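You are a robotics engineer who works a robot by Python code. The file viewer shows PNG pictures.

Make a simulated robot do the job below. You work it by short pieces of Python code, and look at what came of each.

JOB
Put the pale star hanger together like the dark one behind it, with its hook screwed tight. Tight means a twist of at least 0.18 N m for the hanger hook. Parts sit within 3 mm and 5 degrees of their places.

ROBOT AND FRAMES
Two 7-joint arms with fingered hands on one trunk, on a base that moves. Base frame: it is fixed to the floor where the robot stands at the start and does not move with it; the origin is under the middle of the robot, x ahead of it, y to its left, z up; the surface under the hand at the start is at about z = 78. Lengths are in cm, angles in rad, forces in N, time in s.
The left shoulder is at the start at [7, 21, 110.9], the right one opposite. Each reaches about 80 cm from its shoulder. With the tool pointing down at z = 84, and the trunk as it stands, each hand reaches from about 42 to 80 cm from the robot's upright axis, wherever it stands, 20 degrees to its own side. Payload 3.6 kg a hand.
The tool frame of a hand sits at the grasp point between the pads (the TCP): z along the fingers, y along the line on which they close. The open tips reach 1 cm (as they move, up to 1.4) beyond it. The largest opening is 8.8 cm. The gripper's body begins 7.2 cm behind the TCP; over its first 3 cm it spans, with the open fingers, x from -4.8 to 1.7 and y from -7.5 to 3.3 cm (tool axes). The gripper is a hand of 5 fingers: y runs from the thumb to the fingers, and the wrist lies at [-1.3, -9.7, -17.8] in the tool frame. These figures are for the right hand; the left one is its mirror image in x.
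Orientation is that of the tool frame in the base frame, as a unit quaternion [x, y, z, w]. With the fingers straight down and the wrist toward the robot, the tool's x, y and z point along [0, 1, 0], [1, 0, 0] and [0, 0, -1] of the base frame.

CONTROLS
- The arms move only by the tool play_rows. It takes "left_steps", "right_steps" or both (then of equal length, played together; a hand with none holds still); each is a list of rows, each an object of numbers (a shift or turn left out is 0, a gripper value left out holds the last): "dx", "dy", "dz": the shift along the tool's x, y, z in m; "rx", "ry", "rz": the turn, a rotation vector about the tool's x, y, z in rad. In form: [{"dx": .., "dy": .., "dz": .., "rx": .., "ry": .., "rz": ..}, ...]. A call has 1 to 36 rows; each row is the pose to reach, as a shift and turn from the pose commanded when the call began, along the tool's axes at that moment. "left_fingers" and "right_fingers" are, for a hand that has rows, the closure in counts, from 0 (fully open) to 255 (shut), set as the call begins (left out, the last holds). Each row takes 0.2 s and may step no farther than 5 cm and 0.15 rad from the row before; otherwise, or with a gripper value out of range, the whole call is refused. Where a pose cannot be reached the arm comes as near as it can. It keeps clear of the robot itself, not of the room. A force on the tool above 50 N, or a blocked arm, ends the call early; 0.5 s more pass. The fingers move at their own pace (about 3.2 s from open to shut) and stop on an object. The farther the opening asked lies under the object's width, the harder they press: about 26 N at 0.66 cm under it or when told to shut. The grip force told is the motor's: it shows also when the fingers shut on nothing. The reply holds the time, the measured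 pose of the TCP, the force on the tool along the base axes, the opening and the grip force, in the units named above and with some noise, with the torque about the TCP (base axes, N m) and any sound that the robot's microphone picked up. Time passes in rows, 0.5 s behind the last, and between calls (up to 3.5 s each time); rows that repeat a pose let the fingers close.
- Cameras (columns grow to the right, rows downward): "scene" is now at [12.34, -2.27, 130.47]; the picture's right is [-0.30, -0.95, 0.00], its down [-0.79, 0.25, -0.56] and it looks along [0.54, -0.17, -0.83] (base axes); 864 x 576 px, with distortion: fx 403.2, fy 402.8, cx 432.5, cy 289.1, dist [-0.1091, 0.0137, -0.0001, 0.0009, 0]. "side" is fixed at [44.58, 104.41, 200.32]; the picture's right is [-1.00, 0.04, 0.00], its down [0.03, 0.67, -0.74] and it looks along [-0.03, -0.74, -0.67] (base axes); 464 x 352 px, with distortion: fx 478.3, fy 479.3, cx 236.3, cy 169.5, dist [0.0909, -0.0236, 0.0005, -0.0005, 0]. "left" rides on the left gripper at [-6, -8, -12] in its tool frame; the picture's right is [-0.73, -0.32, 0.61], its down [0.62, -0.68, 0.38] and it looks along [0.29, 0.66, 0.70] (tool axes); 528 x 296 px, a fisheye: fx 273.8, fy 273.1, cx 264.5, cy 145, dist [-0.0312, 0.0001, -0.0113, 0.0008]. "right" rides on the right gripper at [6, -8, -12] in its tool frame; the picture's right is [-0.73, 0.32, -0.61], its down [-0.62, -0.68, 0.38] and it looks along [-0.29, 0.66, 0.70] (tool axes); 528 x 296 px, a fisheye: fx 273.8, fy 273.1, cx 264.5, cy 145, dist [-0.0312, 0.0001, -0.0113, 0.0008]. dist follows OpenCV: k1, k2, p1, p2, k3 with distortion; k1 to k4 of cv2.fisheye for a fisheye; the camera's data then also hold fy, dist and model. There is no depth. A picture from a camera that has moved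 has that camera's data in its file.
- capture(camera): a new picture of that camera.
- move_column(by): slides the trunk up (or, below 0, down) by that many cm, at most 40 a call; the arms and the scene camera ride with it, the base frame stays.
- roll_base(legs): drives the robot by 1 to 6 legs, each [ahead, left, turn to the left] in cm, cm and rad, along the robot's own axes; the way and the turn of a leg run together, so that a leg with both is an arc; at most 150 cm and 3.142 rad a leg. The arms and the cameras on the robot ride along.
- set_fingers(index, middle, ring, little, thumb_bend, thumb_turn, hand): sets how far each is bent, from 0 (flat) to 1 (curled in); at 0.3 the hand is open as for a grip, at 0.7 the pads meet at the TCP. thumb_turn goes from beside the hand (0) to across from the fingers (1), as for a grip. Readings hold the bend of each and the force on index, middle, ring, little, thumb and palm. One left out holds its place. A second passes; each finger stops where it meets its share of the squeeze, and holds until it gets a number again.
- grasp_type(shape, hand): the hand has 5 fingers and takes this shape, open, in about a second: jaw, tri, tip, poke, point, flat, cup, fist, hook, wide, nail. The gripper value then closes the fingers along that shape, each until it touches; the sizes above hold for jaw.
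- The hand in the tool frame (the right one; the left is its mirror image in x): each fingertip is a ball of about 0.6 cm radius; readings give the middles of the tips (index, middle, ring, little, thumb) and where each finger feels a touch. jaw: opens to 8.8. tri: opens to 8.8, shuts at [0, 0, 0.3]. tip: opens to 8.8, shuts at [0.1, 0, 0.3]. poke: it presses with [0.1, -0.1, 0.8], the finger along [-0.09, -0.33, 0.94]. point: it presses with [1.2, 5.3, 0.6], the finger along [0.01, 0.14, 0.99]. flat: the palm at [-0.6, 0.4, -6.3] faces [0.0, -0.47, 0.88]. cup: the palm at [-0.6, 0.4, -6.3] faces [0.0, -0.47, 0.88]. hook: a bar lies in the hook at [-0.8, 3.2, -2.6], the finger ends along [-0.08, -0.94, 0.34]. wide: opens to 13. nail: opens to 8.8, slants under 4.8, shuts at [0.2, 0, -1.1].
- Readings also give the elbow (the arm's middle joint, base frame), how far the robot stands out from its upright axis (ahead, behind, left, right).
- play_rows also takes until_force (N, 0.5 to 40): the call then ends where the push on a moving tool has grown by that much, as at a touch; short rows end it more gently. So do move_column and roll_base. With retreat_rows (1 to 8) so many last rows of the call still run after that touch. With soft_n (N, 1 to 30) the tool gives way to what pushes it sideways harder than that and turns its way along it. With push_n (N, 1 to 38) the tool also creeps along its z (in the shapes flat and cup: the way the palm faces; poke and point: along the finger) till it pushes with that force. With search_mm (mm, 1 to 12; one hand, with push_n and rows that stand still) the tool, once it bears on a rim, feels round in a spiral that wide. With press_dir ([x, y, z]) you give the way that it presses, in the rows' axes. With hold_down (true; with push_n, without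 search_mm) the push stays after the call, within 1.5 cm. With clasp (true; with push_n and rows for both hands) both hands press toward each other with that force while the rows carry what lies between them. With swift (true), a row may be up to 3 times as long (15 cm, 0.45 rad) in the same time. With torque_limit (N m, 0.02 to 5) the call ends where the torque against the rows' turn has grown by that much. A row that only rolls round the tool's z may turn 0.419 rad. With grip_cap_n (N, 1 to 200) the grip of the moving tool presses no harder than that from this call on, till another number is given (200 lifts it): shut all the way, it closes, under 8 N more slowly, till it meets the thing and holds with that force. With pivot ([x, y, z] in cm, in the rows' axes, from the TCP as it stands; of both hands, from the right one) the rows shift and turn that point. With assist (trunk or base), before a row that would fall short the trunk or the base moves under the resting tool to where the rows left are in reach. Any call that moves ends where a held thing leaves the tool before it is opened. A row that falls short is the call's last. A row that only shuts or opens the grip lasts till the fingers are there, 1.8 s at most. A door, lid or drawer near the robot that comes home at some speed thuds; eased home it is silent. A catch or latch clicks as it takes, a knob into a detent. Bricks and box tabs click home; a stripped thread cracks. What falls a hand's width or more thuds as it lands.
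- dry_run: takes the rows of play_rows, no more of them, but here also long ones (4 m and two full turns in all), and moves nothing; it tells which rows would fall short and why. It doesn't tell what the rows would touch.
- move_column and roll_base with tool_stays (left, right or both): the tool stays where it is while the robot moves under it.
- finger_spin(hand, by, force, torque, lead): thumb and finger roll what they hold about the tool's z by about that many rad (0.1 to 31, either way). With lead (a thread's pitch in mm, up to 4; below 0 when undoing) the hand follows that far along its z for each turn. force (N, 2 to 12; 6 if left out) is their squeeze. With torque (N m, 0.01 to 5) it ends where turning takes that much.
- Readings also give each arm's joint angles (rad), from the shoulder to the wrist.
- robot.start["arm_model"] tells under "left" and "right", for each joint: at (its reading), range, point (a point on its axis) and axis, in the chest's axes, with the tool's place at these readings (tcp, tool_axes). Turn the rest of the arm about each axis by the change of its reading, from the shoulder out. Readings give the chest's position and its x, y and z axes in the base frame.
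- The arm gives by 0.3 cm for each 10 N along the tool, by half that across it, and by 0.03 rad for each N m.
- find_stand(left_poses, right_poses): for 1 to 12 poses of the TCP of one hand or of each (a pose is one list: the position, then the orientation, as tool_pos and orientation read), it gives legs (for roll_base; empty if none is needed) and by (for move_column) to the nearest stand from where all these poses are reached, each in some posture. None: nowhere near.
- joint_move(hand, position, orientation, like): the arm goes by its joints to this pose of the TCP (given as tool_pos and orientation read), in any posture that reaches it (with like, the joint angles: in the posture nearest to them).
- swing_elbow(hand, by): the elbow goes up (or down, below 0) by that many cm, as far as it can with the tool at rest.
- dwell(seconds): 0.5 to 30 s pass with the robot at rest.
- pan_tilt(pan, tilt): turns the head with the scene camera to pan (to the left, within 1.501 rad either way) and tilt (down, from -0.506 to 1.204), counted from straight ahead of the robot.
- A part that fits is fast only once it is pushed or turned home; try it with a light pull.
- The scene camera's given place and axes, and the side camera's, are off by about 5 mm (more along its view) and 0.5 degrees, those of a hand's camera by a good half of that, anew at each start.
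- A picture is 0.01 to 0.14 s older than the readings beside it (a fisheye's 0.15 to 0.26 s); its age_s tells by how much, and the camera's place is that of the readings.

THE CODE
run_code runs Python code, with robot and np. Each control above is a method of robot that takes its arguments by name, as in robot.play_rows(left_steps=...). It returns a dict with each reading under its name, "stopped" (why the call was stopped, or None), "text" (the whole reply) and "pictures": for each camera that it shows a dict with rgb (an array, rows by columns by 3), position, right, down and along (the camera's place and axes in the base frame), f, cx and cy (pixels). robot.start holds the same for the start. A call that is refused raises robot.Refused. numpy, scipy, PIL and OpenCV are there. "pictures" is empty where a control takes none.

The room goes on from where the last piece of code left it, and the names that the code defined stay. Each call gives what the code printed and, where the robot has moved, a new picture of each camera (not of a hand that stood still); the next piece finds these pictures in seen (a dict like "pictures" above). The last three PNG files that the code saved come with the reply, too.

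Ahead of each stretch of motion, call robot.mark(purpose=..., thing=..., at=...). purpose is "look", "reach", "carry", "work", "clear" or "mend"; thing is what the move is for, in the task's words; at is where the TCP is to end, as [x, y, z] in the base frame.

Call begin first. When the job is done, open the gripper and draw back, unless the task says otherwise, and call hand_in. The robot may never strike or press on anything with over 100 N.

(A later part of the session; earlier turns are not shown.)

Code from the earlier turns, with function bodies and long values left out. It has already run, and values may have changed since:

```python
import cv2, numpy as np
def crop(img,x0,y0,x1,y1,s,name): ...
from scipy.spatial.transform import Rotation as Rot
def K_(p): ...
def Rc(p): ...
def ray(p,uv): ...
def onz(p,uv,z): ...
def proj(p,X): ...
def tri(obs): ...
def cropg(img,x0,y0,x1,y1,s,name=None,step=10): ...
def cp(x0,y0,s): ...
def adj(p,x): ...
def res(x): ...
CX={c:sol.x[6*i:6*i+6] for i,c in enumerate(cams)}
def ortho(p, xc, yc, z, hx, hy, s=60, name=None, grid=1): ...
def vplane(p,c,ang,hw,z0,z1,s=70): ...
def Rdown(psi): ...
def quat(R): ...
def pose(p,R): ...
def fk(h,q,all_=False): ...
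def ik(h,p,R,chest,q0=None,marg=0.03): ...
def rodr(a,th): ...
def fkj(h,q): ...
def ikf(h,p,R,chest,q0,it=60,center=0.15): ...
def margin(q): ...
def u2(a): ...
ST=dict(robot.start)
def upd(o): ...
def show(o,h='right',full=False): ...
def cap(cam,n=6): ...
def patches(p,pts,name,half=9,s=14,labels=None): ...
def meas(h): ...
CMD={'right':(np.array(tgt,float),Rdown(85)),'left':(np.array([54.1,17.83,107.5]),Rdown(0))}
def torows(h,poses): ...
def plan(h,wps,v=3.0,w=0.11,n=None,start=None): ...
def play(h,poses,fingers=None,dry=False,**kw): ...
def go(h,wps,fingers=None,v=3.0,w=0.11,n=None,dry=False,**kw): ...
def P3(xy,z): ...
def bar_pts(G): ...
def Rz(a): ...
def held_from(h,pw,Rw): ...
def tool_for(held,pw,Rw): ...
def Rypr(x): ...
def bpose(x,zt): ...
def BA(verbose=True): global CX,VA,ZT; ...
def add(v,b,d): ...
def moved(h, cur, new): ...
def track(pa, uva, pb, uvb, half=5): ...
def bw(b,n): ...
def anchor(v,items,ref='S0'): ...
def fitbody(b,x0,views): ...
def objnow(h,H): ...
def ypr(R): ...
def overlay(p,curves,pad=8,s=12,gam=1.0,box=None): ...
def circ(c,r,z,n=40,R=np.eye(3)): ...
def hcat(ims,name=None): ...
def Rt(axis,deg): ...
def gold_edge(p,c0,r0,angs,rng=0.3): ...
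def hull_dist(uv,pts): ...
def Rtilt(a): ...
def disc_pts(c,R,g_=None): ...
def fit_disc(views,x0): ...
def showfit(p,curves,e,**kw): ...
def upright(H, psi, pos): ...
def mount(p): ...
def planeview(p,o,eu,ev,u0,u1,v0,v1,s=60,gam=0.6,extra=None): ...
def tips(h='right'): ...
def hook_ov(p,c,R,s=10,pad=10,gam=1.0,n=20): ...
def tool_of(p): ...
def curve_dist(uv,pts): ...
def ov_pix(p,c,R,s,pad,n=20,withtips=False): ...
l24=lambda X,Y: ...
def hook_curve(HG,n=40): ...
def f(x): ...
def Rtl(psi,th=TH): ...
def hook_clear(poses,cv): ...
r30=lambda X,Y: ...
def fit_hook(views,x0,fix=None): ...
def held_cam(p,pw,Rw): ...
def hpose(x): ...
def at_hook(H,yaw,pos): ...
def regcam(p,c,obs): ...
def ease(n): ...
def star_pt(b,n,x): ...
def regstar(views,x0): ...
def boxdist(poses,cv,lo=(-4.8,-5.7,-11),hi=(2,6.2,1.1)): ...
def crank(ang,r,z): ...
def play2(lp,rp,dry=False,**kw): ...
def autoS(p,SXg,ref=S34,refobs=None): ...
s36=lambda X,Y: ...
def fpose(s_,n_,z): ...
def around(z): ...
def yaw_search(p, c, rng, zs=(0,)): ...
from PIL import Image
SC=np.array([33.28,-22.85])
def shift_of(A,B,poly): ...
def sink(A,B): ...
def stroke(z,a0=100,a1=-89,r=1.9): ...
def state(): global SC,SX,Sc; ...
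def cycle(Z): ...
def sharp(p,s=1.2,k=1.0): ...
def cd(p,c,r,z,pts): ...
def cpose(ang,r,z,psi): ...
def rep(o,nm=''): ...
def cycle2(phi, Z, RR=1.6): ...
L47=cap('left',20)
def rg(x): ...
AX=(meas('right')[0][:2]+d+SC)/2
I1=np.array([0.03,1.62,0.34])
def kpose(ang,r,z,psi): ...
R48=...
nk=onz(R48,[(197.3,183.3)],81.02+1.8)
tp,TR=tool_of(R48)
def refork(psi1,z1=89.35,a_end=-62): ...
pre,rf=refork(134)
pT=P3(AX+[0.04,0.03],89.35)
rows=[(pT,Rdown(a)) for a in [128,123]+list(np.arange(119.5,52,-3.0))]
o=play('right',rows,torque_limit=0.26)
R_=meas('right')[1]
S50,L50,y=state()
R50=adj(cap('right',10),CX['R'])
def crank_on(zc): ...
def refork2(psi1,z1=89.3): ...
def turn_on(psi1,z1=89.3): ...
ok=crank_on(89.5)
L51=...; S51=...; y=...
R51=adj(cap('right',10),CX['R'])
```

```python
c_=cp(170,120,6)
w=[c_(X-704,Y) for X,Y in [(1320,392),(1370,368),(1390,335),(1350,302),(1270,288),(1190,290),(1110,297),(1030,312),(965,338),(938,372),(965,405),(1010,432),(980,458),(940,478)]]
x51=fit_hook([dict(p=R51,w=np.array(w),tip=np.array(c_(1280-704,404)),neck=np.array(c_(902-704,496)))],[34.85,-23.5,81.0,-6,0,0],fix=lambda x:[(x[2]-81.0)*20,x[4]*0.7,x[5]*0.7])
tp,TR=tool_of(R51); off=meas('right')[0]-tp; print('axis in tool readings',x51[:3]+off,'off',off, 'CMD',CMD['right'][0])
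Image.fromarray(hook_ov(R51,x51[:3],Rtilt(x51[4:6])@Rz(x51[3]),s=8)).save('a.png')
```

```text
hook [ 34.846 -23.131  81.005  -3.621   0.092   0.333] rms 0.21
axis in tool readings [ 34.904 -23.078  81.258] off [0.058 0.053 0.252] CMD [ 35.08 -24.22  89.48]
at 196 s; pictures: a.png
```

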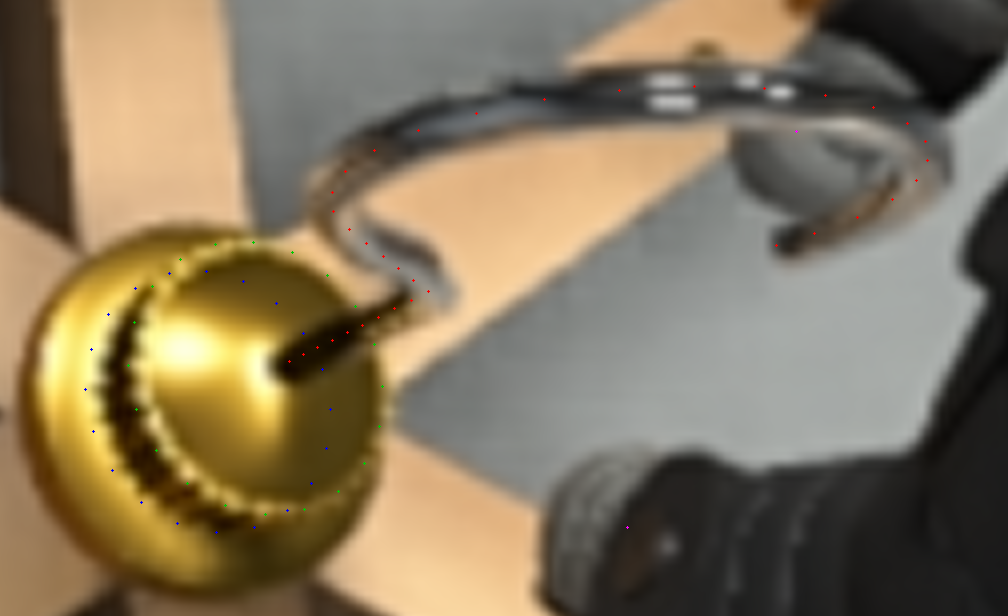

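```python
AX=np.array([34.88,-23.2])
st=[kpose(30,1.6,89.35,55),kpose(26,1.85,89.65,55)]+[kpose(a,1.8,89.65,55+1.5*i/7) for i,a in enumerate(np.linspace(14,-62,7))]
robot.mark(purpose='mend',thing='hanger hook',at=[float(v) for v in st[-1][0]])
o=play('right',st,until_force=5); rep(o,'stroke'); print(o['right_fingertips'][0],o['right_bend'])
S52,L52,y=state(); R52=adj(cap('right',10),CX['R'])
hcat([cropg(S52['rgb'],435,240,610,425,4),cropg(255*(R52['f32']/255)**0.7,170,110,310,235,6)],'a.png')
hcat([cropg(L51['rgb'],270,28,350,104,8),cropg(L52['rgb'],270,28,350,104,8)],'b.png'); print(sink(L51,L52))
```

```text
rows 9 err [0.719 0.423 0.06 ] [ 0.253  0.043 -0.255]
stroke 198.6 stopped in row 9 (right hand): the force on the tool changed by as much as was asked; the commanded pose now lies on the row's line, as far along as the tool got F [2.7, 3.4, 0.3] M [0.0, -0.01, -0.02] [3.4, 0.0, 0.0, 0.1, 0.0, 0.1] [[0.21, 1.41, 0.41], None, None, None, None] [ 36.534 -24.28   89.726] | left [-0.9, -0.6, 20.2] [-0.04, 0.08, 0.0] [34.14, -14.15, 81.36] None
[0.01, 1.74, 0.33] [0.59, 0.93, 0.95, 0.96, 0.61, 1.0]
12 scene points
star [ 34.688 -23.592   2.463] rms 1.34
  yaw (np.float32(36.11824), 326, 0) sink px (array([-7.524,  0.334]), array([-11.149,  -5.047]), np.float64(6.445309644997905))
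(array([ 3.646, -2.314]), array([ 2.065, -1.997]), np.float64(0.7333148024682511))
at 199 s; pictures: scene, right, side, a.png, b.png
```

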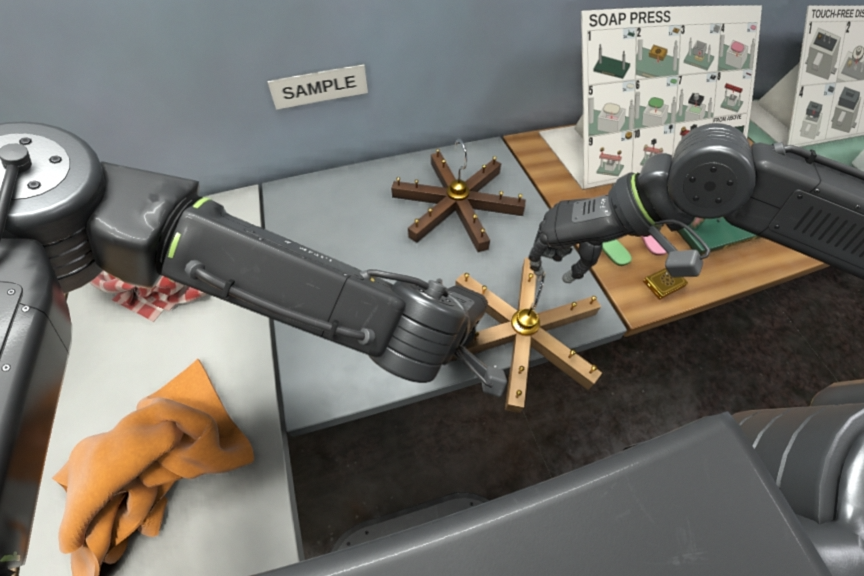

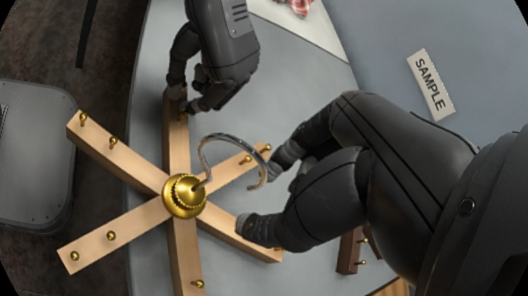

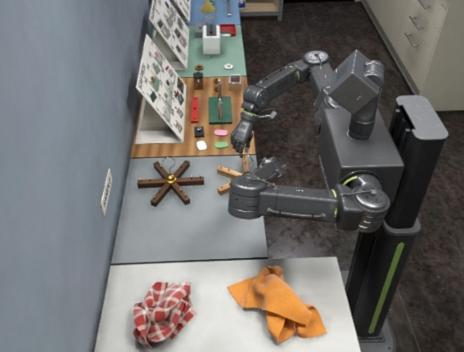

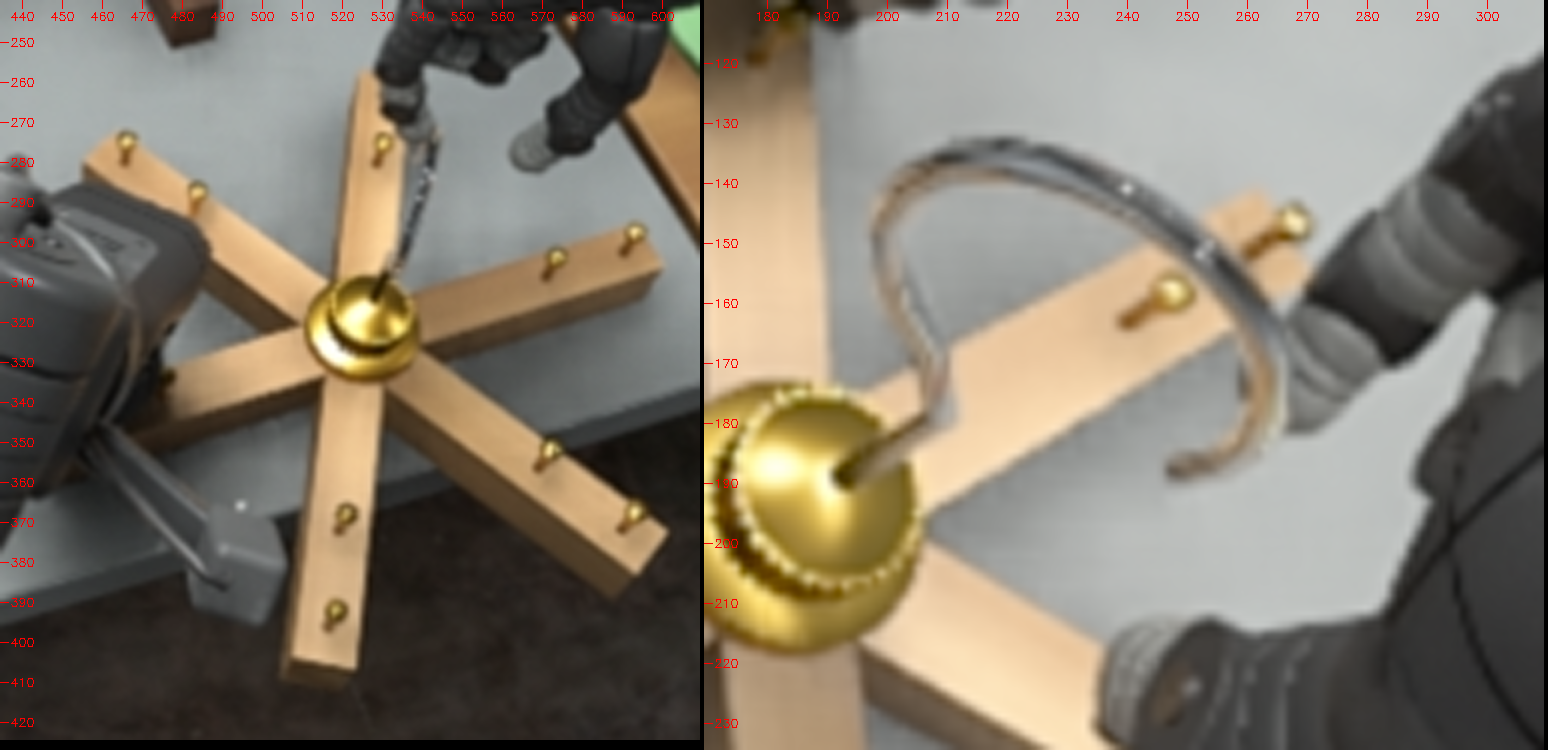

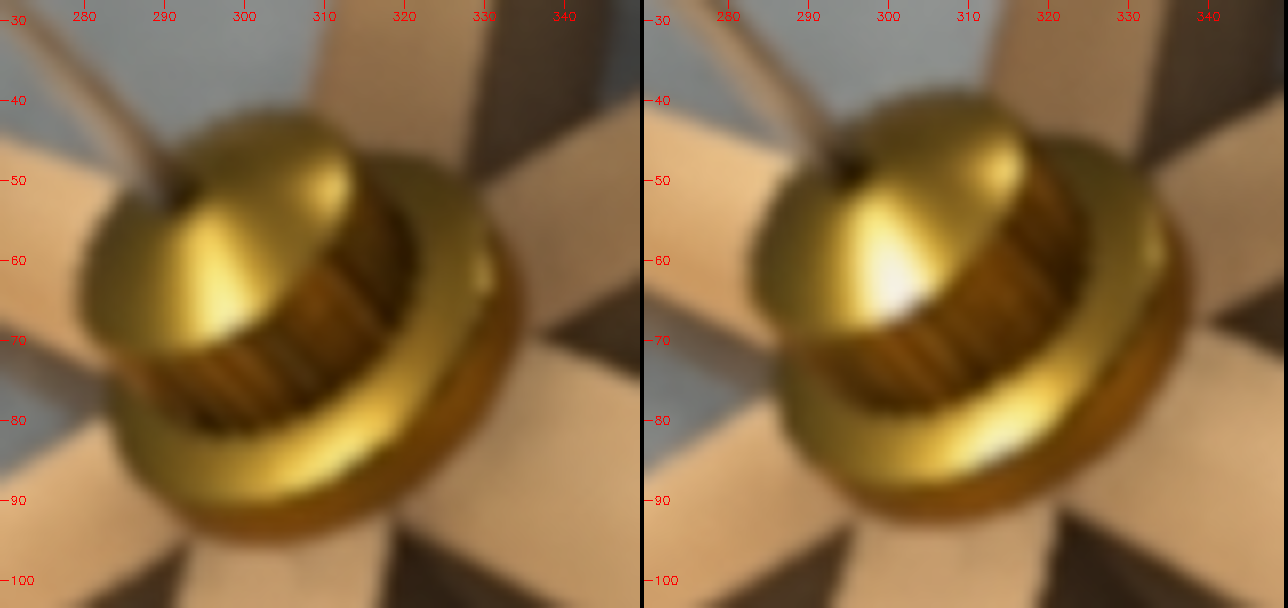

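```python
c_=cp(170,110,6)
w=[c_(X-704,Y) for X,Y in [(1215,463),(1255,437),(1273,385),(1262,325),(1220,262),(1160,212),(1090,175),(1020,155),(950,160),(900,188),(882,235),(897,290),(930,350),(938,400),(900,440),(870,460)]]
x52=fit_hook([dict(p=R52,w=np.array(w),tip=np.array(c_(1172-704,467)),neck=np.array(c_(840-704,477)))],[34.7,-23.5,81.0,-36,0,0],fix=lambda x:[(x[2]-81.0)*20,x[4]*0.7,x[5]*0.7])
tp,TR=tool_of(R52); off=meas('right')[0]-tp; print('axis in tool readings',x52[:3]+off,'bow centre',x52[:3]+off+Rtilt(x52[4:6])@[0,0,7.72],'CMD',CMD['right'][0])
ch=np.array(ST['chest position'])
for th in (0,-8,-12,-16,-20):
    q=np.array(ST['right_joint angles']); out=[]
    for a in np.arange(60,191,10):
        q,e,pts=ikf('right',[34.7,-23.4,92.6],Rtl(a,th),ch,q); q2,e2,_=ikf('right',[34.7,-23.4,89.3],Rtl(a,th),ch,q)
        out.append((int(a),round(float(max(e,e2)),1),round(float(min(margin(q),margin(q2))),2)))
    print(th,out[::2]+out[-1:],q2)
```

```text
hook [ 34.838 -23.26   81.004 -37.01   -0.377   0.165] rms 0.32
axis in tool readings [ 34.915 -23.357  81.126] bow centre [ 34.938 -23.307  88.846] CMD [ 35.57 -25.73  90.05]
Traceback (most recent call last):
  File "code102", line 9, in <module>
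    q,e,pts=ikf('right',[34.7,-23.4,92.6],Rtl(a,th),ch,q); q2,e2,_=ikf('right',[34.7,-23.4,89.3],Rtl(a,th),ch,q)
            ~~~^^^^^^^^^^^^^^^^^^^^^^^^^^^^^^^^^^^^^^^^^^
  File "code8", line 19, in ikf
    T,Rt,pts,J=fkj(h,q)
               ~~~^^^^^
  File "code8", line 9, in fkj
    a=AX[h][i];p=PT[h][i]
      ~~^^^
IndexError: only integers, slices (`:`), ellipsis (`...`), numpy.newaxis (`None`) and integer or boolean arrays are valid indices
at 199 s; pictures: none, as the robot has not moved
```

```python
HA=np.array([34.86,-23.4])
AX={h:np.array(robot.start['arm_model'][h]['axis'],float) for h in ('left','right')}
AX={h:v/np.linalg.norm(v,axis=1)[:,None] for h,v in AX.items()}
print(fkj('right',np.array(ST['right_joint angles']))[0]+ch,meas('right')[0])
for th in (0,-8,-12,-16,-20):
    q=np.array(ST['right_joint angles']); out=[]
    for a in np.arange(60,191,10):
        q,e,pts=ikf('right',P3(HA,92.6),Rtl(a,th),ch,q); q2,e2,_=ikf('right',P3(HA,89.3),Rtl(a,th),ch,q)
        out.append((int(a),round(float(max(e,e2)),1),round(float(min(margin(q),margin(q2))),2)))
    print(th,out[::2]+out[-1:],q2)
```

```text
[ 35.317 -25.653  90.424] [ 35.57 -25.73  90.05]
0 [(60, 0.0, 0.1), (80, 0.0, 0.23), (100, 0.0, 0.19), (120, 0.0, 0.09), (140, 0.2, 0.02), (160, 1.1, 0.02), (180, 2.9, 0.02), (190, 3.6, 0.02)] [ 2.251  0.645 -2.546  1.992  2.37  -1.394 -2.548]
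-8 [(60, 0.4, 0.02), (80, 0.0, 0.14), (100, 0.0, 0.26), (120, 0.0, 0.13), (140, 0.0, 0.04), (160, 1.0, 0.02), (180, 2.6, 0.02), (190, 3.8, 0.02)] [ 2.246  0.725 -2.546  1.971  2.407 -1.394 -2.669]
-12 [(60, 2.4, 0.02), (80, 0.0, 0.09), (100, 0.0, 0.22), (120, 0.0, 0.15), (140, 0.0, 0.05), (160, 1.1, 0.02), (180, 2.5, 0.02), (190, 3.9, 0.02)] [ 2.24   0.763 -2.546  1.958  2.427 -1.394 -2.73 ]
-16 [(60, 4.5, 0.02), (80, 0.0, 0.05), (100, 0.0, 0.18), (120, 0.0, 0.18), (140, 0.0, 0.06), (160, 1.1, 0.02), (180, 2.4, 0.02), (190, 4.1, 0.02)] [ 2.231  0.799 -2.546  1.942  2.448 -1.394 -2.791]
-20 [(60, 6.6, 0.02), (80, 0.7, 0.02), (100, 0.0, 0.14), (120, 0.0, 0.23), (140, 0.0, 0.08), (160, 1.1, 0.02), (180, 2.4, 0.02), (190, 4.4, 0.02)] [ 2.217  0.835 -2.546  1.925  2.47  -1.394 -2.851]
at 199 s; pictures: none, as the robot has not moved
```

```python
for tx in (-10,-15,-20,-25):
  for ty in (0,-8):
    q=np.array(ST['right_joint angles']); out=[]
    for a in np.arange(60,181,10):
        u=min(1,(a-55)/70); R=Rdown(a)@Rot.from_rotvec(np.radians([tx*u,ty*u,0])).as_matrix()
        q,e,pts=ikf('right',P3(HA,92.6),R,ch,q); q2,e2,_=ikf('right',P3(HA,89.3),R,ch,q)
        out.append((int(a),round(float(max(e,e2)),1),round(float(min(margin(q),margin(q2))),2)))
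    print(tx,ty,out[4::2],q2,R@[-1.3,-9.7,-17.8],pts[3])
```

```text
-10 0 [(100, 0.0, 0.2), (120, 0.0, 0.06), (140, 1.9, 0.02), (160, 4.3, 0.02), (180, 7.5, 0.02)] [ 2.189  0.599 -2.546  1.835  2.566 -1.394 -2.554] [12.644  1.3   15.845] [ 28.308 -36.564 125.559]
-10 -8 [(100, 0.0, 0.26), (120, 0.0, 0.1), (140, 1.2, 0.02), (160, 3.3, 0.02), (180, 7.2, 0.02)] [ 2.184  0.679 -2.546  1.829  2.588 -1.394 -2.656] [12.65  -1.06  15.858] [ 27.335 -38.71  124.542]
-15 0 [(100, 0.0, 0.21), (120, 0.0, 0.03), (140, 3.1, 0.02), (160, 6.5, 0.02), (180, 9.9, 0.02)] [ 2.159  0.549 -2.546  1.763  2.638 -1.394 -2.606] [13.976  1.3   14.683] [ 29.35  -35.378 125.231]
-15 -8 [(100, 0.0, 0.27), (120, 0.0, 0.08), (140, 2.4, 0.02), (160, 5.1, 0.02), (180, 9.6, 0.02)] [ 2.153  0.625 -2.546  1.756  2.659 -1.394 -2.704] [13.986 -0.986 14.699] [ 28.489 -37.493 124.307]
-20 0 [(100, 0.0, 0.21), (120, 0.3, 0.02), (140, 4.6, 0.02), (160, 8.6, 0.02), (180, 12.5, 0.02)] [ 2.123  0.506 -2.546  1.684  2.701 -1.394 -2.649] [15.203  1.3   13.409] [ 30.367 -34.411 124.568]
-20 -8 [(100, 0.0, 0.28), (120, 0.0, 0.06), (140, 3.7, 0.02), (160, 7.2, 0.02), (180, 12.1, 0.02)] [ 2.116  0.579 -2.546  1.677  2.72  -1.394 -2.743] [15.215 -0.906 13.427] [ 29.599 -36.508 123.68 ]
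-25 0 [(100, 0.0, 0.21), (120, 1.1, 0.02), (140, 6.4, 0.02), (160, 10.7, 0.02), (180, 15.2, 0.02)] [ 2.08   0.471 -2.546  1.597  2.752 -1.394 -2.679] [16.314  1.3   12.033] [ 31.349 -33.631 123.627]
-25 -8 [(100, 0.0, 0.28), (120, 0.0, 0.03), (140, 5.4, 0.02), (160, 10.0, 0.02), (180, 14.8, 0.02)] [ 2.07   0.542 -2.546  1.59   2.768 -1.394 -2.768] [16.329 -0.821 12.054] [ 30.648 -35.711 122.754]
at 199 s; pictures: none, as the robot has not moved
```

```python
for tx in (8,12,16,20):
  for ty in (0,-8):
    q=np.array(ST['right_joint angles']); out=[]
    for a in np.arange(60,181,10):
        u=min(1,(a-55)/70); R=Rdown(a)@Rot.from_rotvec(np.radians([tx*u,ty*u,0])).as_matrix()
        q,e,pts=ikf('right',P3(HA,92.6),R,ch,q); q2,e2,_=ikf('right',P3(HA,89.3),R,ch,q)
        out.append((int(a),round(float(max(e,e2)),1),round(float(min(margin(q),margin(q2))),2)))
    print(tx,ty,out[0::2],q2,R@[-1.3,-9.7,-17.8],pts[3])
```

```text
8 0 [(60, 0.0, 0.1), (80, 0.0, 0.22), (100, 0.0, 0.18), (120, 0.0, 0.11), (140, 0.0, 0.06), (160, 0.0, 0.02), (180, 0.2, 0.02)] [ 2.234  0.828 -2.456  2.086  2.237 -1.375 -2.294] [ 7.128  1.3   18.977] [ 24.405 -41.574 124.594]
8 -8 [(60, 0.0, 0.1), (80, 0.0, 0.19), (100, 0.0, 0.22), (120, 0.0, 0.14), (140, 0.0, 0.07), (160, 0.0, 0.02), (180, 0.5, 0.02)] [ 2.203  0.944 -2.41   2.079  2.245 -1.387 -2.396] [ 7.124 -1.276 18.98 ] [ 22.911 -43.948 122.653]
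12 0 [(60, 0.0, 0.1), (80, 0.0, 0.22), (100, 0.0, 0.18), (120, 0.0, 0.12), (140, 0.0, 0.07), (160, 0.0, 0.04), (180, 0.0, 0.02)] [ 2.24   0.874 -2.429  2.141  2.161 -1.352 -2.238] [ 5.787  1.3   19.428] [ 23.574 -42.813 123.75 ]
12 -8 [(60, 0.0, 0.1), (80, 0.0, 0.18), (100, 0.0, 0.21), (120, 0.0, 0.15), (140, 0.0, 0.09), (160, 0.0, 0.04), (180, 0.1, 0.02)] [ 2.204  0.994 -2.378  2.134  2.17  -1.364 -2.346] [ 5.781 -1.313 19.429] [ 21.949 -45.132 121.593]
16 0 [(60, 0.0, 0.1), (80, 0.0, 0.21), (100, 0.0, 0.17), (120, 0.0, 0.12), (140, 0.0, 0.09), (160, 0.0, 0.06), (180, 0.0, 0.05)] [ 2.242  0.918 -2.404  2.196  2.083 -1.332 -2.182] [ 4.418  1.3   19.784] [ 22.764 -43.743 123.193]
16 -8 [(60, 0.0, 0.1), (80, 0.0, 0.18), (100, 0.0, 0.2), (120, 0.0, 0.15), (140, 0.0, 0.1), (160, 0.0, 0.06), (180, 0.0, 0.03)] [ 2.201  1.044 -2.346  2.188  2.093 -1.345 -2.296] [ 4.409 -1.345 19.783] [ 21.022 -46.109 120.657]
20 0 [(60, 0.0, 0.1), (80, 0.0, 0.21), (100, 0.0, 0.17), (120, 0.0, 0.13), (140, 0.0, 0.1), (160, 0.0, 0.08), (180, 0.0, 0.06)] [ 2.242  0.962 -2.379  2.251  2.002 -1.317 -2.126] [ 3.027  1.3   20.044] [ 21.989 -44.611 122.567]
20 -8 [(60, 0.0, 0.1), (80, 0.0, 0.18), (100, 0.0, 0.19), (120, 0.0, 0.15), (140, 0.0, 0.11), (160, 0.0, 0.08), (180, 0.0, 0.04)] [ 2.192  1.093 -2.313  2.243  2.013 -1.33  -2.247] [ 3.017 -1.373 20.041] [ 20.12  -46.934 119.814]
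at 199 s; pictures: none, as the robot has not moved
```

```python
HA=np.array([34.9,-23.3])
def RF(a,u=1.0): return Rdown(a)@Rot.from_rotvec(np.radians([14*u,-3*u,0])).as_matrix()
def FK(a,u=1.0,dz=0.0):
    R=RF(a,u); return (P3(HA,88.92+dz)-R@np.array([0,0,0.4]),R)
p0=CMD['right'][0]
wps=[(p0+[0.35,0.5,0.5],RF(59,0)),(p0+[0.35,0.7,2.0],RF(68,0.1)),(P3(0.6*p0[:2]+0.4*HA,93.1),RF(88,0.35)),FK(130,0.9,3.9),FK(165,1,3.8),FK(178,1,2.8),FK(179,1,0)]
ps=plan('right',wps,v=1.2,w=0.14); print(len(ps))
o=play('right',ps+[FK(a) for a in np.arange(171,171-8*(36-len(ps)),-8) if a>95],dry=True)
if 'every row is in reach' in o['text']:
    robot.mark(purpose='reach',thing='hanger hook',at=[float(v) for v in ps[-1][0]])
    o=play('right',ps,until_force=9); rep(o,'fork'); show(o)
    S53,L53,y=state(); R53=adj(cap('right',10),CX['R'])
    hcat([cropg(S53['rgb'],435,240,610,425,4),cropg(255*(R53['f32']/255)**0.7,170,140,310,265,6)],'a.png')
```

```text
22
every row is in reach
right fingertips at the last pose, as now bent (base frame): [[34.7, -21.7, 88.5], [35.3, -22.6, 93.2], [36.6, -22.4, 94.0], [37.5, -22.2, 94.7], [35.2, -25.0, 89.4]]
rows 22 err [-0.083 -0.141 -0.138] [-0.249 -0.102 -0.258]
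fork 204.5 None F [-0.6, -0.5, -0.7] M [0.04, 0.01, 0.02] [0.0, 0.1, 0.0, 0.0, 0.0, 0.0] None [ 33.007 -23.401  88.482] | left [0.4, -1.6, 19.8] [0.0, 0.07, 0.01] [34.14, -14.15, 81.38] None
t 204.5 stopped: None
  tool_pos [34.72, -23.46, 89.17]
  orientation [-0.694, 0.709, -0.071, 0.103]
  contact_force [-0.6, -0.5, -0.7]
  moment [0.04, 0.01, 0.02]
  width 2.08
  gripper_force 0.0
  bend [0.59, 0.93, 0.95, 0.96, 0.61, 1.0]
  finger forces [0.0, 0.1, 0.0, 0.0, 0.0, 0.0]
  fingertips [[0.0, 1.83, 0.25], [-0.68, -0.34, -3.92], [-2.05, -0.61, -4.61], [-3.06, -0.74, -5.2], [-0.05, -1.81, 0.24]]
  joint angles [2.218, 0.96, -2.372, 2.182, 2.114, -1.354, -2.208]
  chest [0.15, -0.23, 109.71]
  * left_still pressing with 20
  * left_touch [[-0.27, 1.07, 1.03], None, None, None, [-0.17, -1.14, 1.05]]
  * right joints allow a turn about the tool's z of [1.92, -1.396]
9 scene points
star [ 34.69  -23.58    2.545] rms 1.31
  yaw (np.float32(20.321302), 274, -0.2) sink px (array([-7.651, -0.164]), array([-11.152,  -4.898]), np.float64(5.863678924267365))
at 204 s; pictures: scene, right, side, a.png
```

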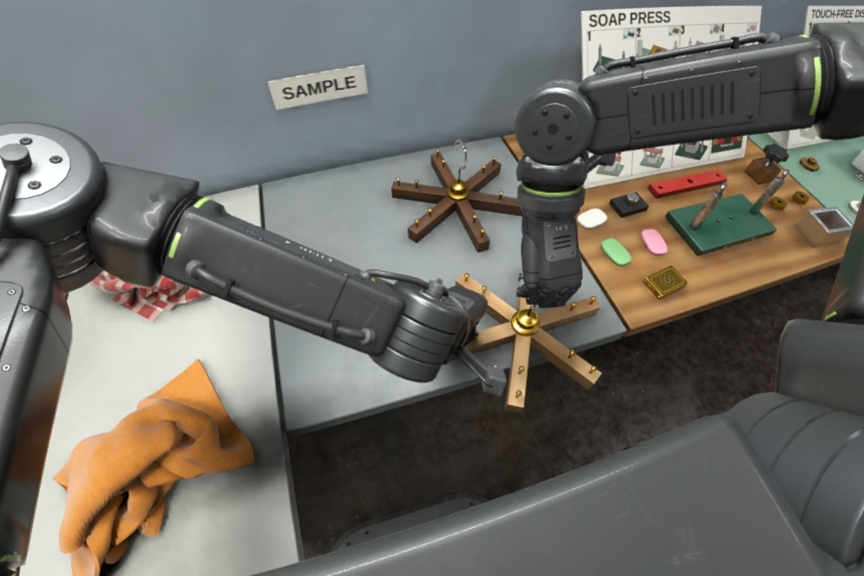

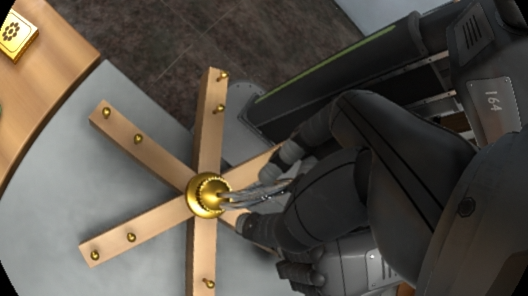

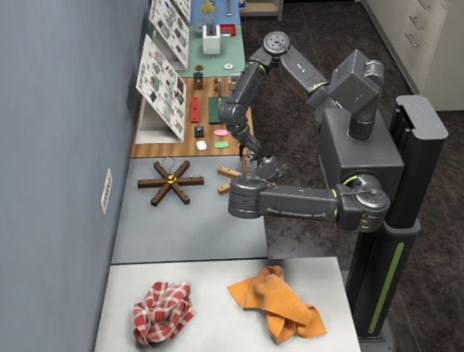

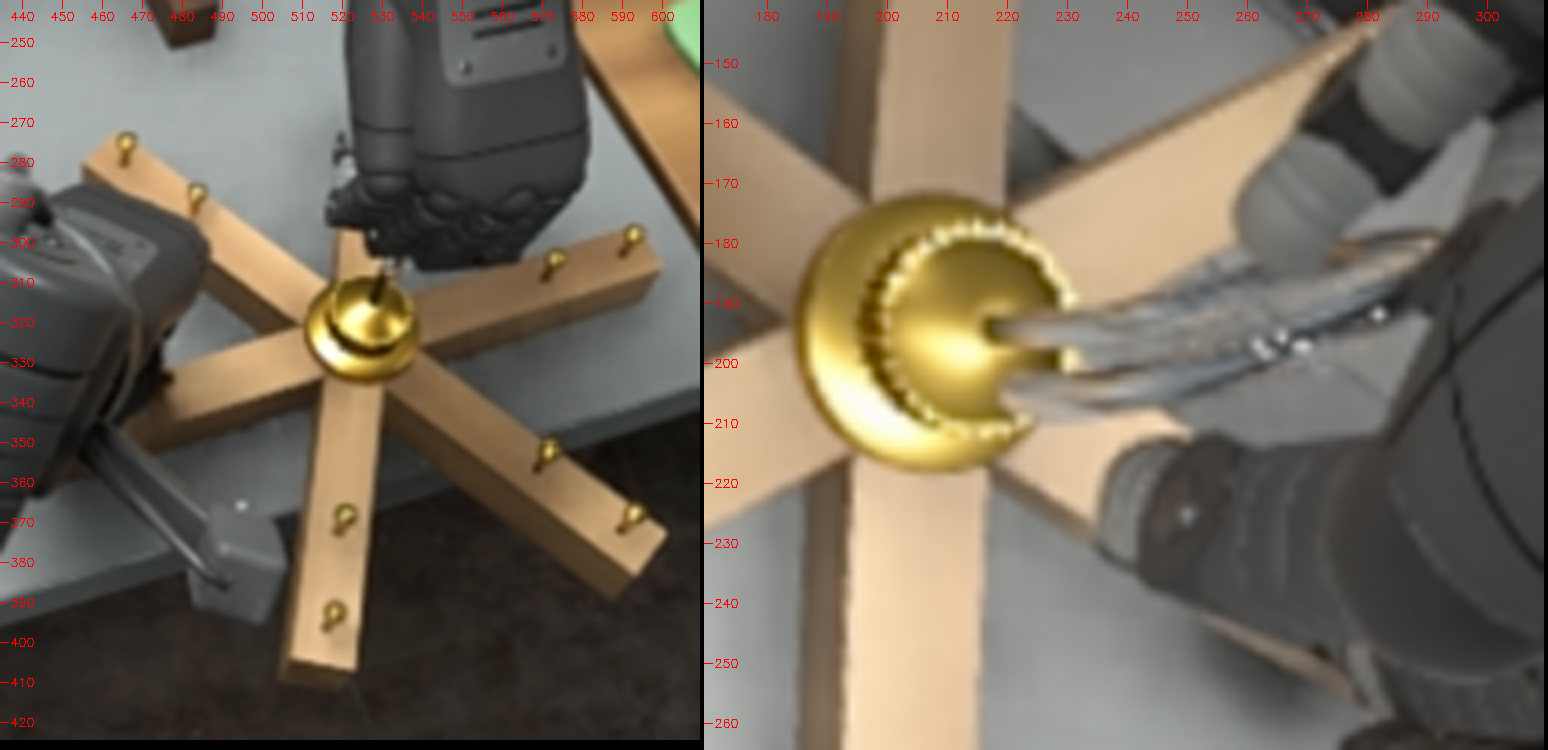

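```python
nk=onz(R53,[(216.3,194.2)],81.0+1.75); tp,TR=tool_of(R53); d=nk[:2]-tp[:2]; print(d,meas('right')[0][:2]+d,CMD['right'][0][:2]+d)
HA=0.5*HA+0.25*(meas('right')[0][:2]+d)+0.25*(CMD['right'][0][:2]+d); print(HA)
rows=[FK(a) for a in [174,170]+list(np.arange(167,89,-2.5))]
robot.mark(purpose='work',thing='hanger hook',at=[float(v) for v in rows[-1][0]])
o=play('right',rows,torque_limit=0.26); print(o['text'])
R_=meas('right')[1]; print('psi',np.degrees(np.arctan2(R_[1,1],R_[0,1])))
S54,L54,y=state(); R54=adj(cap('right',10),CX['R'])
hcat([cropg(S54['rgb'],435,240,610,425,4),cropg(255*(R54['f32']/255)**0.7,170,140,310,265,6)],'a.png')
hcat([cropg(L53['rgb'],185,0,360,105,4),cropg(L54['rgb'],185,0,360,105,4)],'b.png');
```

```text
[-0.348  0.055] [ 34.372 -23.405] [ 34.455 -23.264]
[ 34.657 -23.317]
rows 34 err [-0.157 -0.33   0.002] [ 0.126  0.511 49.509]
time: 210.3
left_tool_pos: [34.29, -14.12, 81.42]
left_orientation: [0.923, 0.384, 0.0, 0.005]
left_contact_force: [-0.5, -0.1, 19.3]
left_still pressing with: 20
left_moment: [-0.14, -0.08, -0.04]
left_width: 0.58
left_gripper_force: 0.0
left_shape: tip
left_bend: [0.68, 0.93, 0.95, 0.96, 0.67, 1.0]
left_finger forces: [17.6, 0.1, 0.0, 0.0, 1.5, 0.1]
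left_fingertips: [[-0.04, 0.81, 0.38], [0.69, -0.19, -3.91], [2.06, -0.59, -4.75], [3.11, -0.63, -5.15], [0.0, -0.8, 0.19]]
left_touch: [[-0.22, 0.92, 0.97], -, -, -, [-0.26, -0.99, 0.94]]
left_joint angles: [1.691, -0.003, -2.019, 2.053, 0.724, -1.033, 1.637]
left_elbow: [37.5, 18.11, 112.14]
right_tool_pos: [34.48, -23.55, 89.31]
right_orientation: [-0.412, 0.903, -0.099, 0.07]
right_contact_force: [-0.5, -2.6, 1.8]
right_moment: [-0.01, 0.08, 0.25]
right_width: 2.28
right_gripper_force: 0.0
right_shape: tip
right_bend: [0.59, 0.93, 0.95, 0.96, 0.59, 1.0]
right_finger forces: [8.9, 0.0, 0.0, 0.0, 4.9, 0.1]
right_fingertips: [[0.06, 1.68, 0.39], [-0.67, -0.36, -3.88], [-2.05, -0.61, -4.61], [-3.06, -0.74, -5.2], [-0.06, -1.78, 0.24]]
right_touch: [[-0.54, 2.02, 0.54], -, -, -, [0.38, -1.85, -0.2]]
right_joint angles: [2.187, 1.133, -2.309, 2.211, 2.096, -1.229, -1.599]
right_elbow: [20.55, -47.72, 116.8]
right joints allow a turn about the tool's z of: [1.047, -2.269]
trunk travel left (down, up): [-63.3, 30.7]
robot x, y, heading: [0.26, 0.06, 0.001]
stands out: [44.5, 26.7, 27.2, 55.5]
chest position: [0.14, -0.27, 109.66]
chest axes: [[1.0, 0.0, -0.0007], [0.0, 1.0, 0.0012], [0.0007, -0.0012, 1.0]]
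head pan, tilt: [-0.307, 0.97]
stopped in row 16 (right hand): the torque grew by the amount asked; the commanded pose is now the measured one
psi 138.73291684734062
11 scene points
star [ 34.664 -23.579   2.346] rms 1.04
  yaw (np.float32(17.955141), 256, -0.3) sink px (array([-7.354, -0.303]), array([-3.171,  1.629]), np.float64(-4.100728808197396))
at 210 s; pictures: scene, right, left, side, a.png, b.png
```

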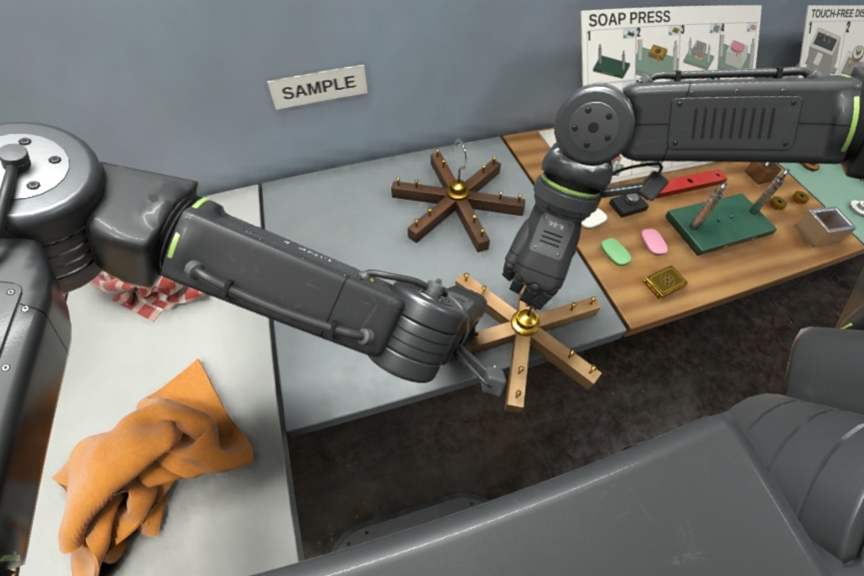

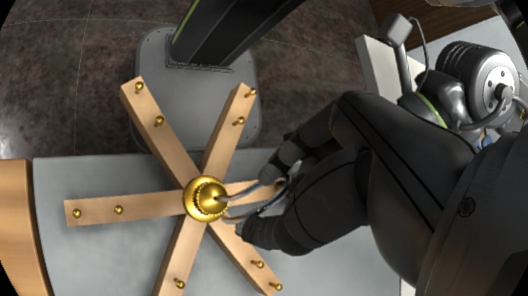

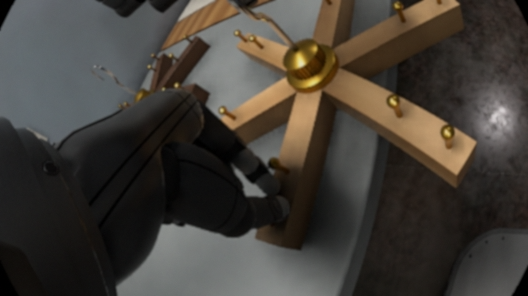

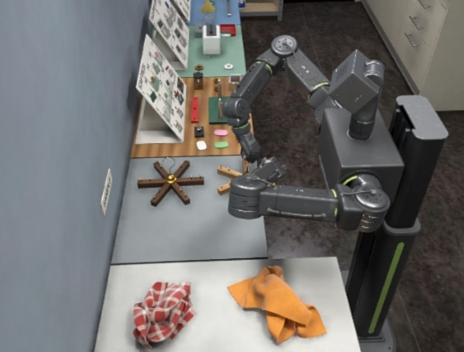

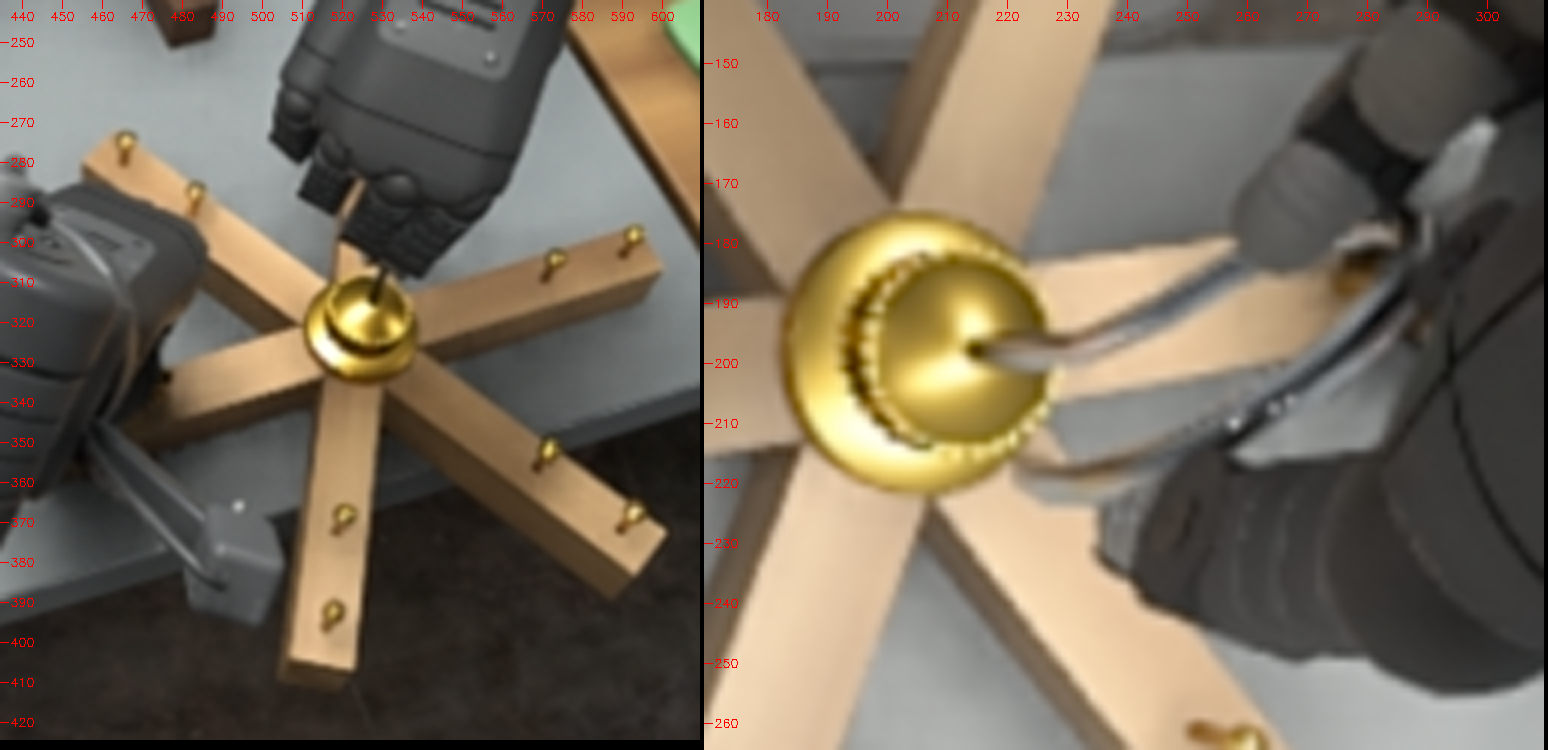

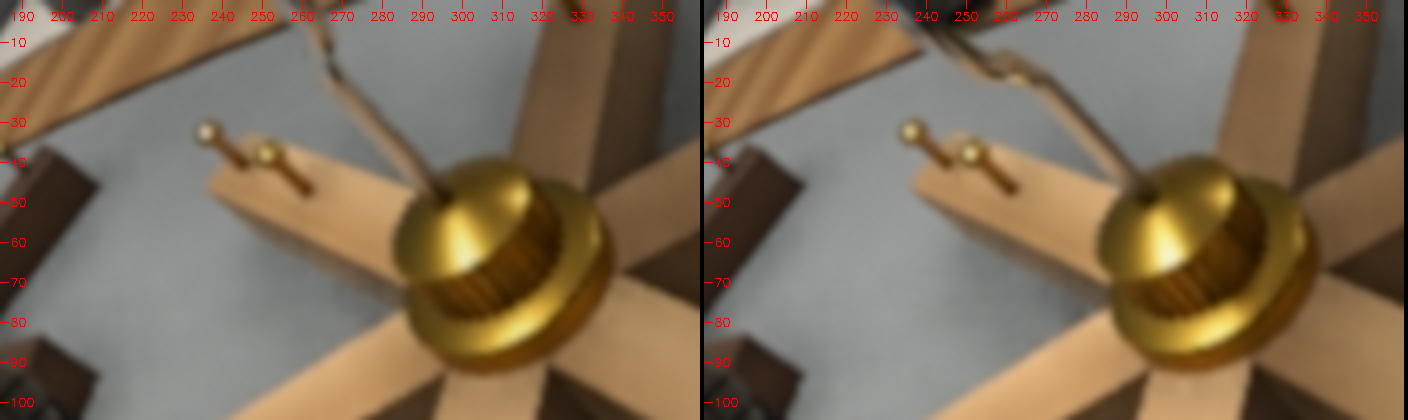

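```python
os_=[robot.capture(camera='right') for i in range(12)]
if 'right_moment' in os_[0]:
    for k in ('right_moment','right_contact_force','right_finger forces'):
        a=np.array([o[k] for o in os_]); print(k,a.mean(0),a.std(0))
print(os_[0].get('time'),os_[-1].get('time'))
c_=cp(170,140,6)
w=[c_(X-704,Y) for X,Y in [(1060,485),(1120,475),(1235,425),(1290,392),(1350,338),(1390,290),(1230,278),(1170,305),(1110,338),(1060,352),(1020,352)]]
x54=fit_hook([dict(p=R54,w=np.array(w),tip=np.array(c_(1016-704,475)),neck=np.array(c_(970-704,349)))],[34.6,-23.4,81.0,-58,0,0],fix=lambda x:[(x[2]-81.0)*20,x[4]*0.7,x[5]*0.7])
Image.fromarray(hook_ov(R54,x54[:3],Rtilt(x54[4:6])@Rz(x54[3]),s=7)).save('a.png')
```

```text
None None
hook [ 34.687 -23.352  80.999 -61.704  -0.257   0.721] rms 0.29
at 210 s; pictures: a.png
```

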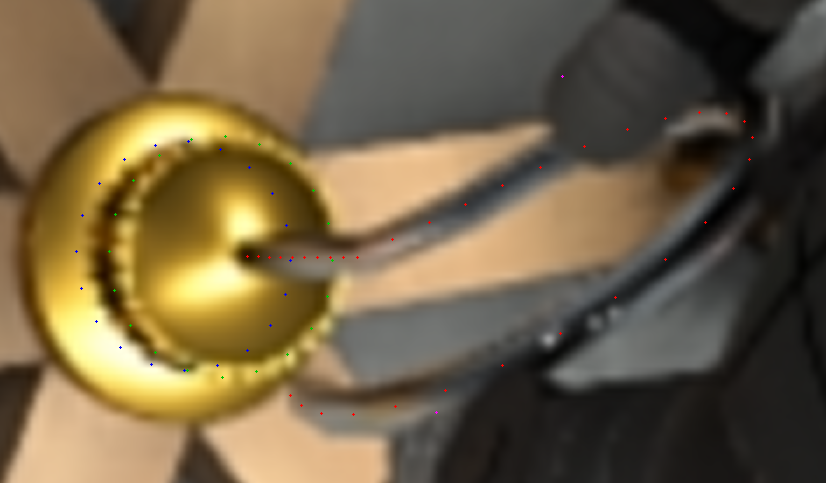

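```python
p0,R0=CMD['right']
rows=[(p0,Rz(-a)@R0) for a in (1.5,3,4.5,6)]
o=play('right',rows,torque_limit=0.07); rep(o,'snug'); print([l for l in o['text'].split('\n') if 'sound' in l or 'heard' in l])
S55,L55,y=state(); R55=adj(cap('right',10),CX['R'])
hcat([cropg(255*(R54['f32']/255)**0.7,170,140,310,265,5),cropg(255*(R55['f32']/255)**0.7,170,140,310,265,5)],'a.png')
hcat([cropg(L54['rgb'],185,0,360,105,4),cropg(L55['rgb'],185,0,360,105,4)],'b.png'); print(o['text'][-300:])
```

```text
rows 4 err [ 0.01 -0.04  0.01] [-0.272  0.196  1.926]
snug 211.8 stopped in row 4 (right hand): the torque grew by the amount asked; the commanded pose is now the measured one F [0.3, -2.4, 2.0] M [-0.03, 0.08, 0.27] [8.8, 0.0, 0.0, 0.0, 5.7, 0.0] [[-0.44, 2.11, 0.39], None, None, None, [0.38, -1.81, -0.21]] [ 33.265 -22.368  88.649] | left [0.4, 0.5, 19.4] [-0.1, -0.01, 0.0] [34.32, -14.14, 81.44] None
[]
10 scene points
star [ 34.632 -23.577   2.274] rms 1.0
  yaw (np.float32(18.416447), 72, 0.1) sink px (array([-6.173,  0.162]), array([-9.228, -4.493]), np.float64(5.525161743932829))
.001]
stands out: [44.4, 26.7, 27.2, 55.7]
chest position: [0.12, -0.25, 109.57]
chest axes: [[1.0, 0.0, -0.0008], [0.0, 1.0, 0.0013], [0.0008, -0.0013, 1.0]]
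head pan, tilt: [-0.307, 0.97]
stopped in row 4 (right hand): the torque grew by the amount asked; the commanded pose is now the measured one
at 212 s; pictures: scene, right, side, a.png, b.png
```

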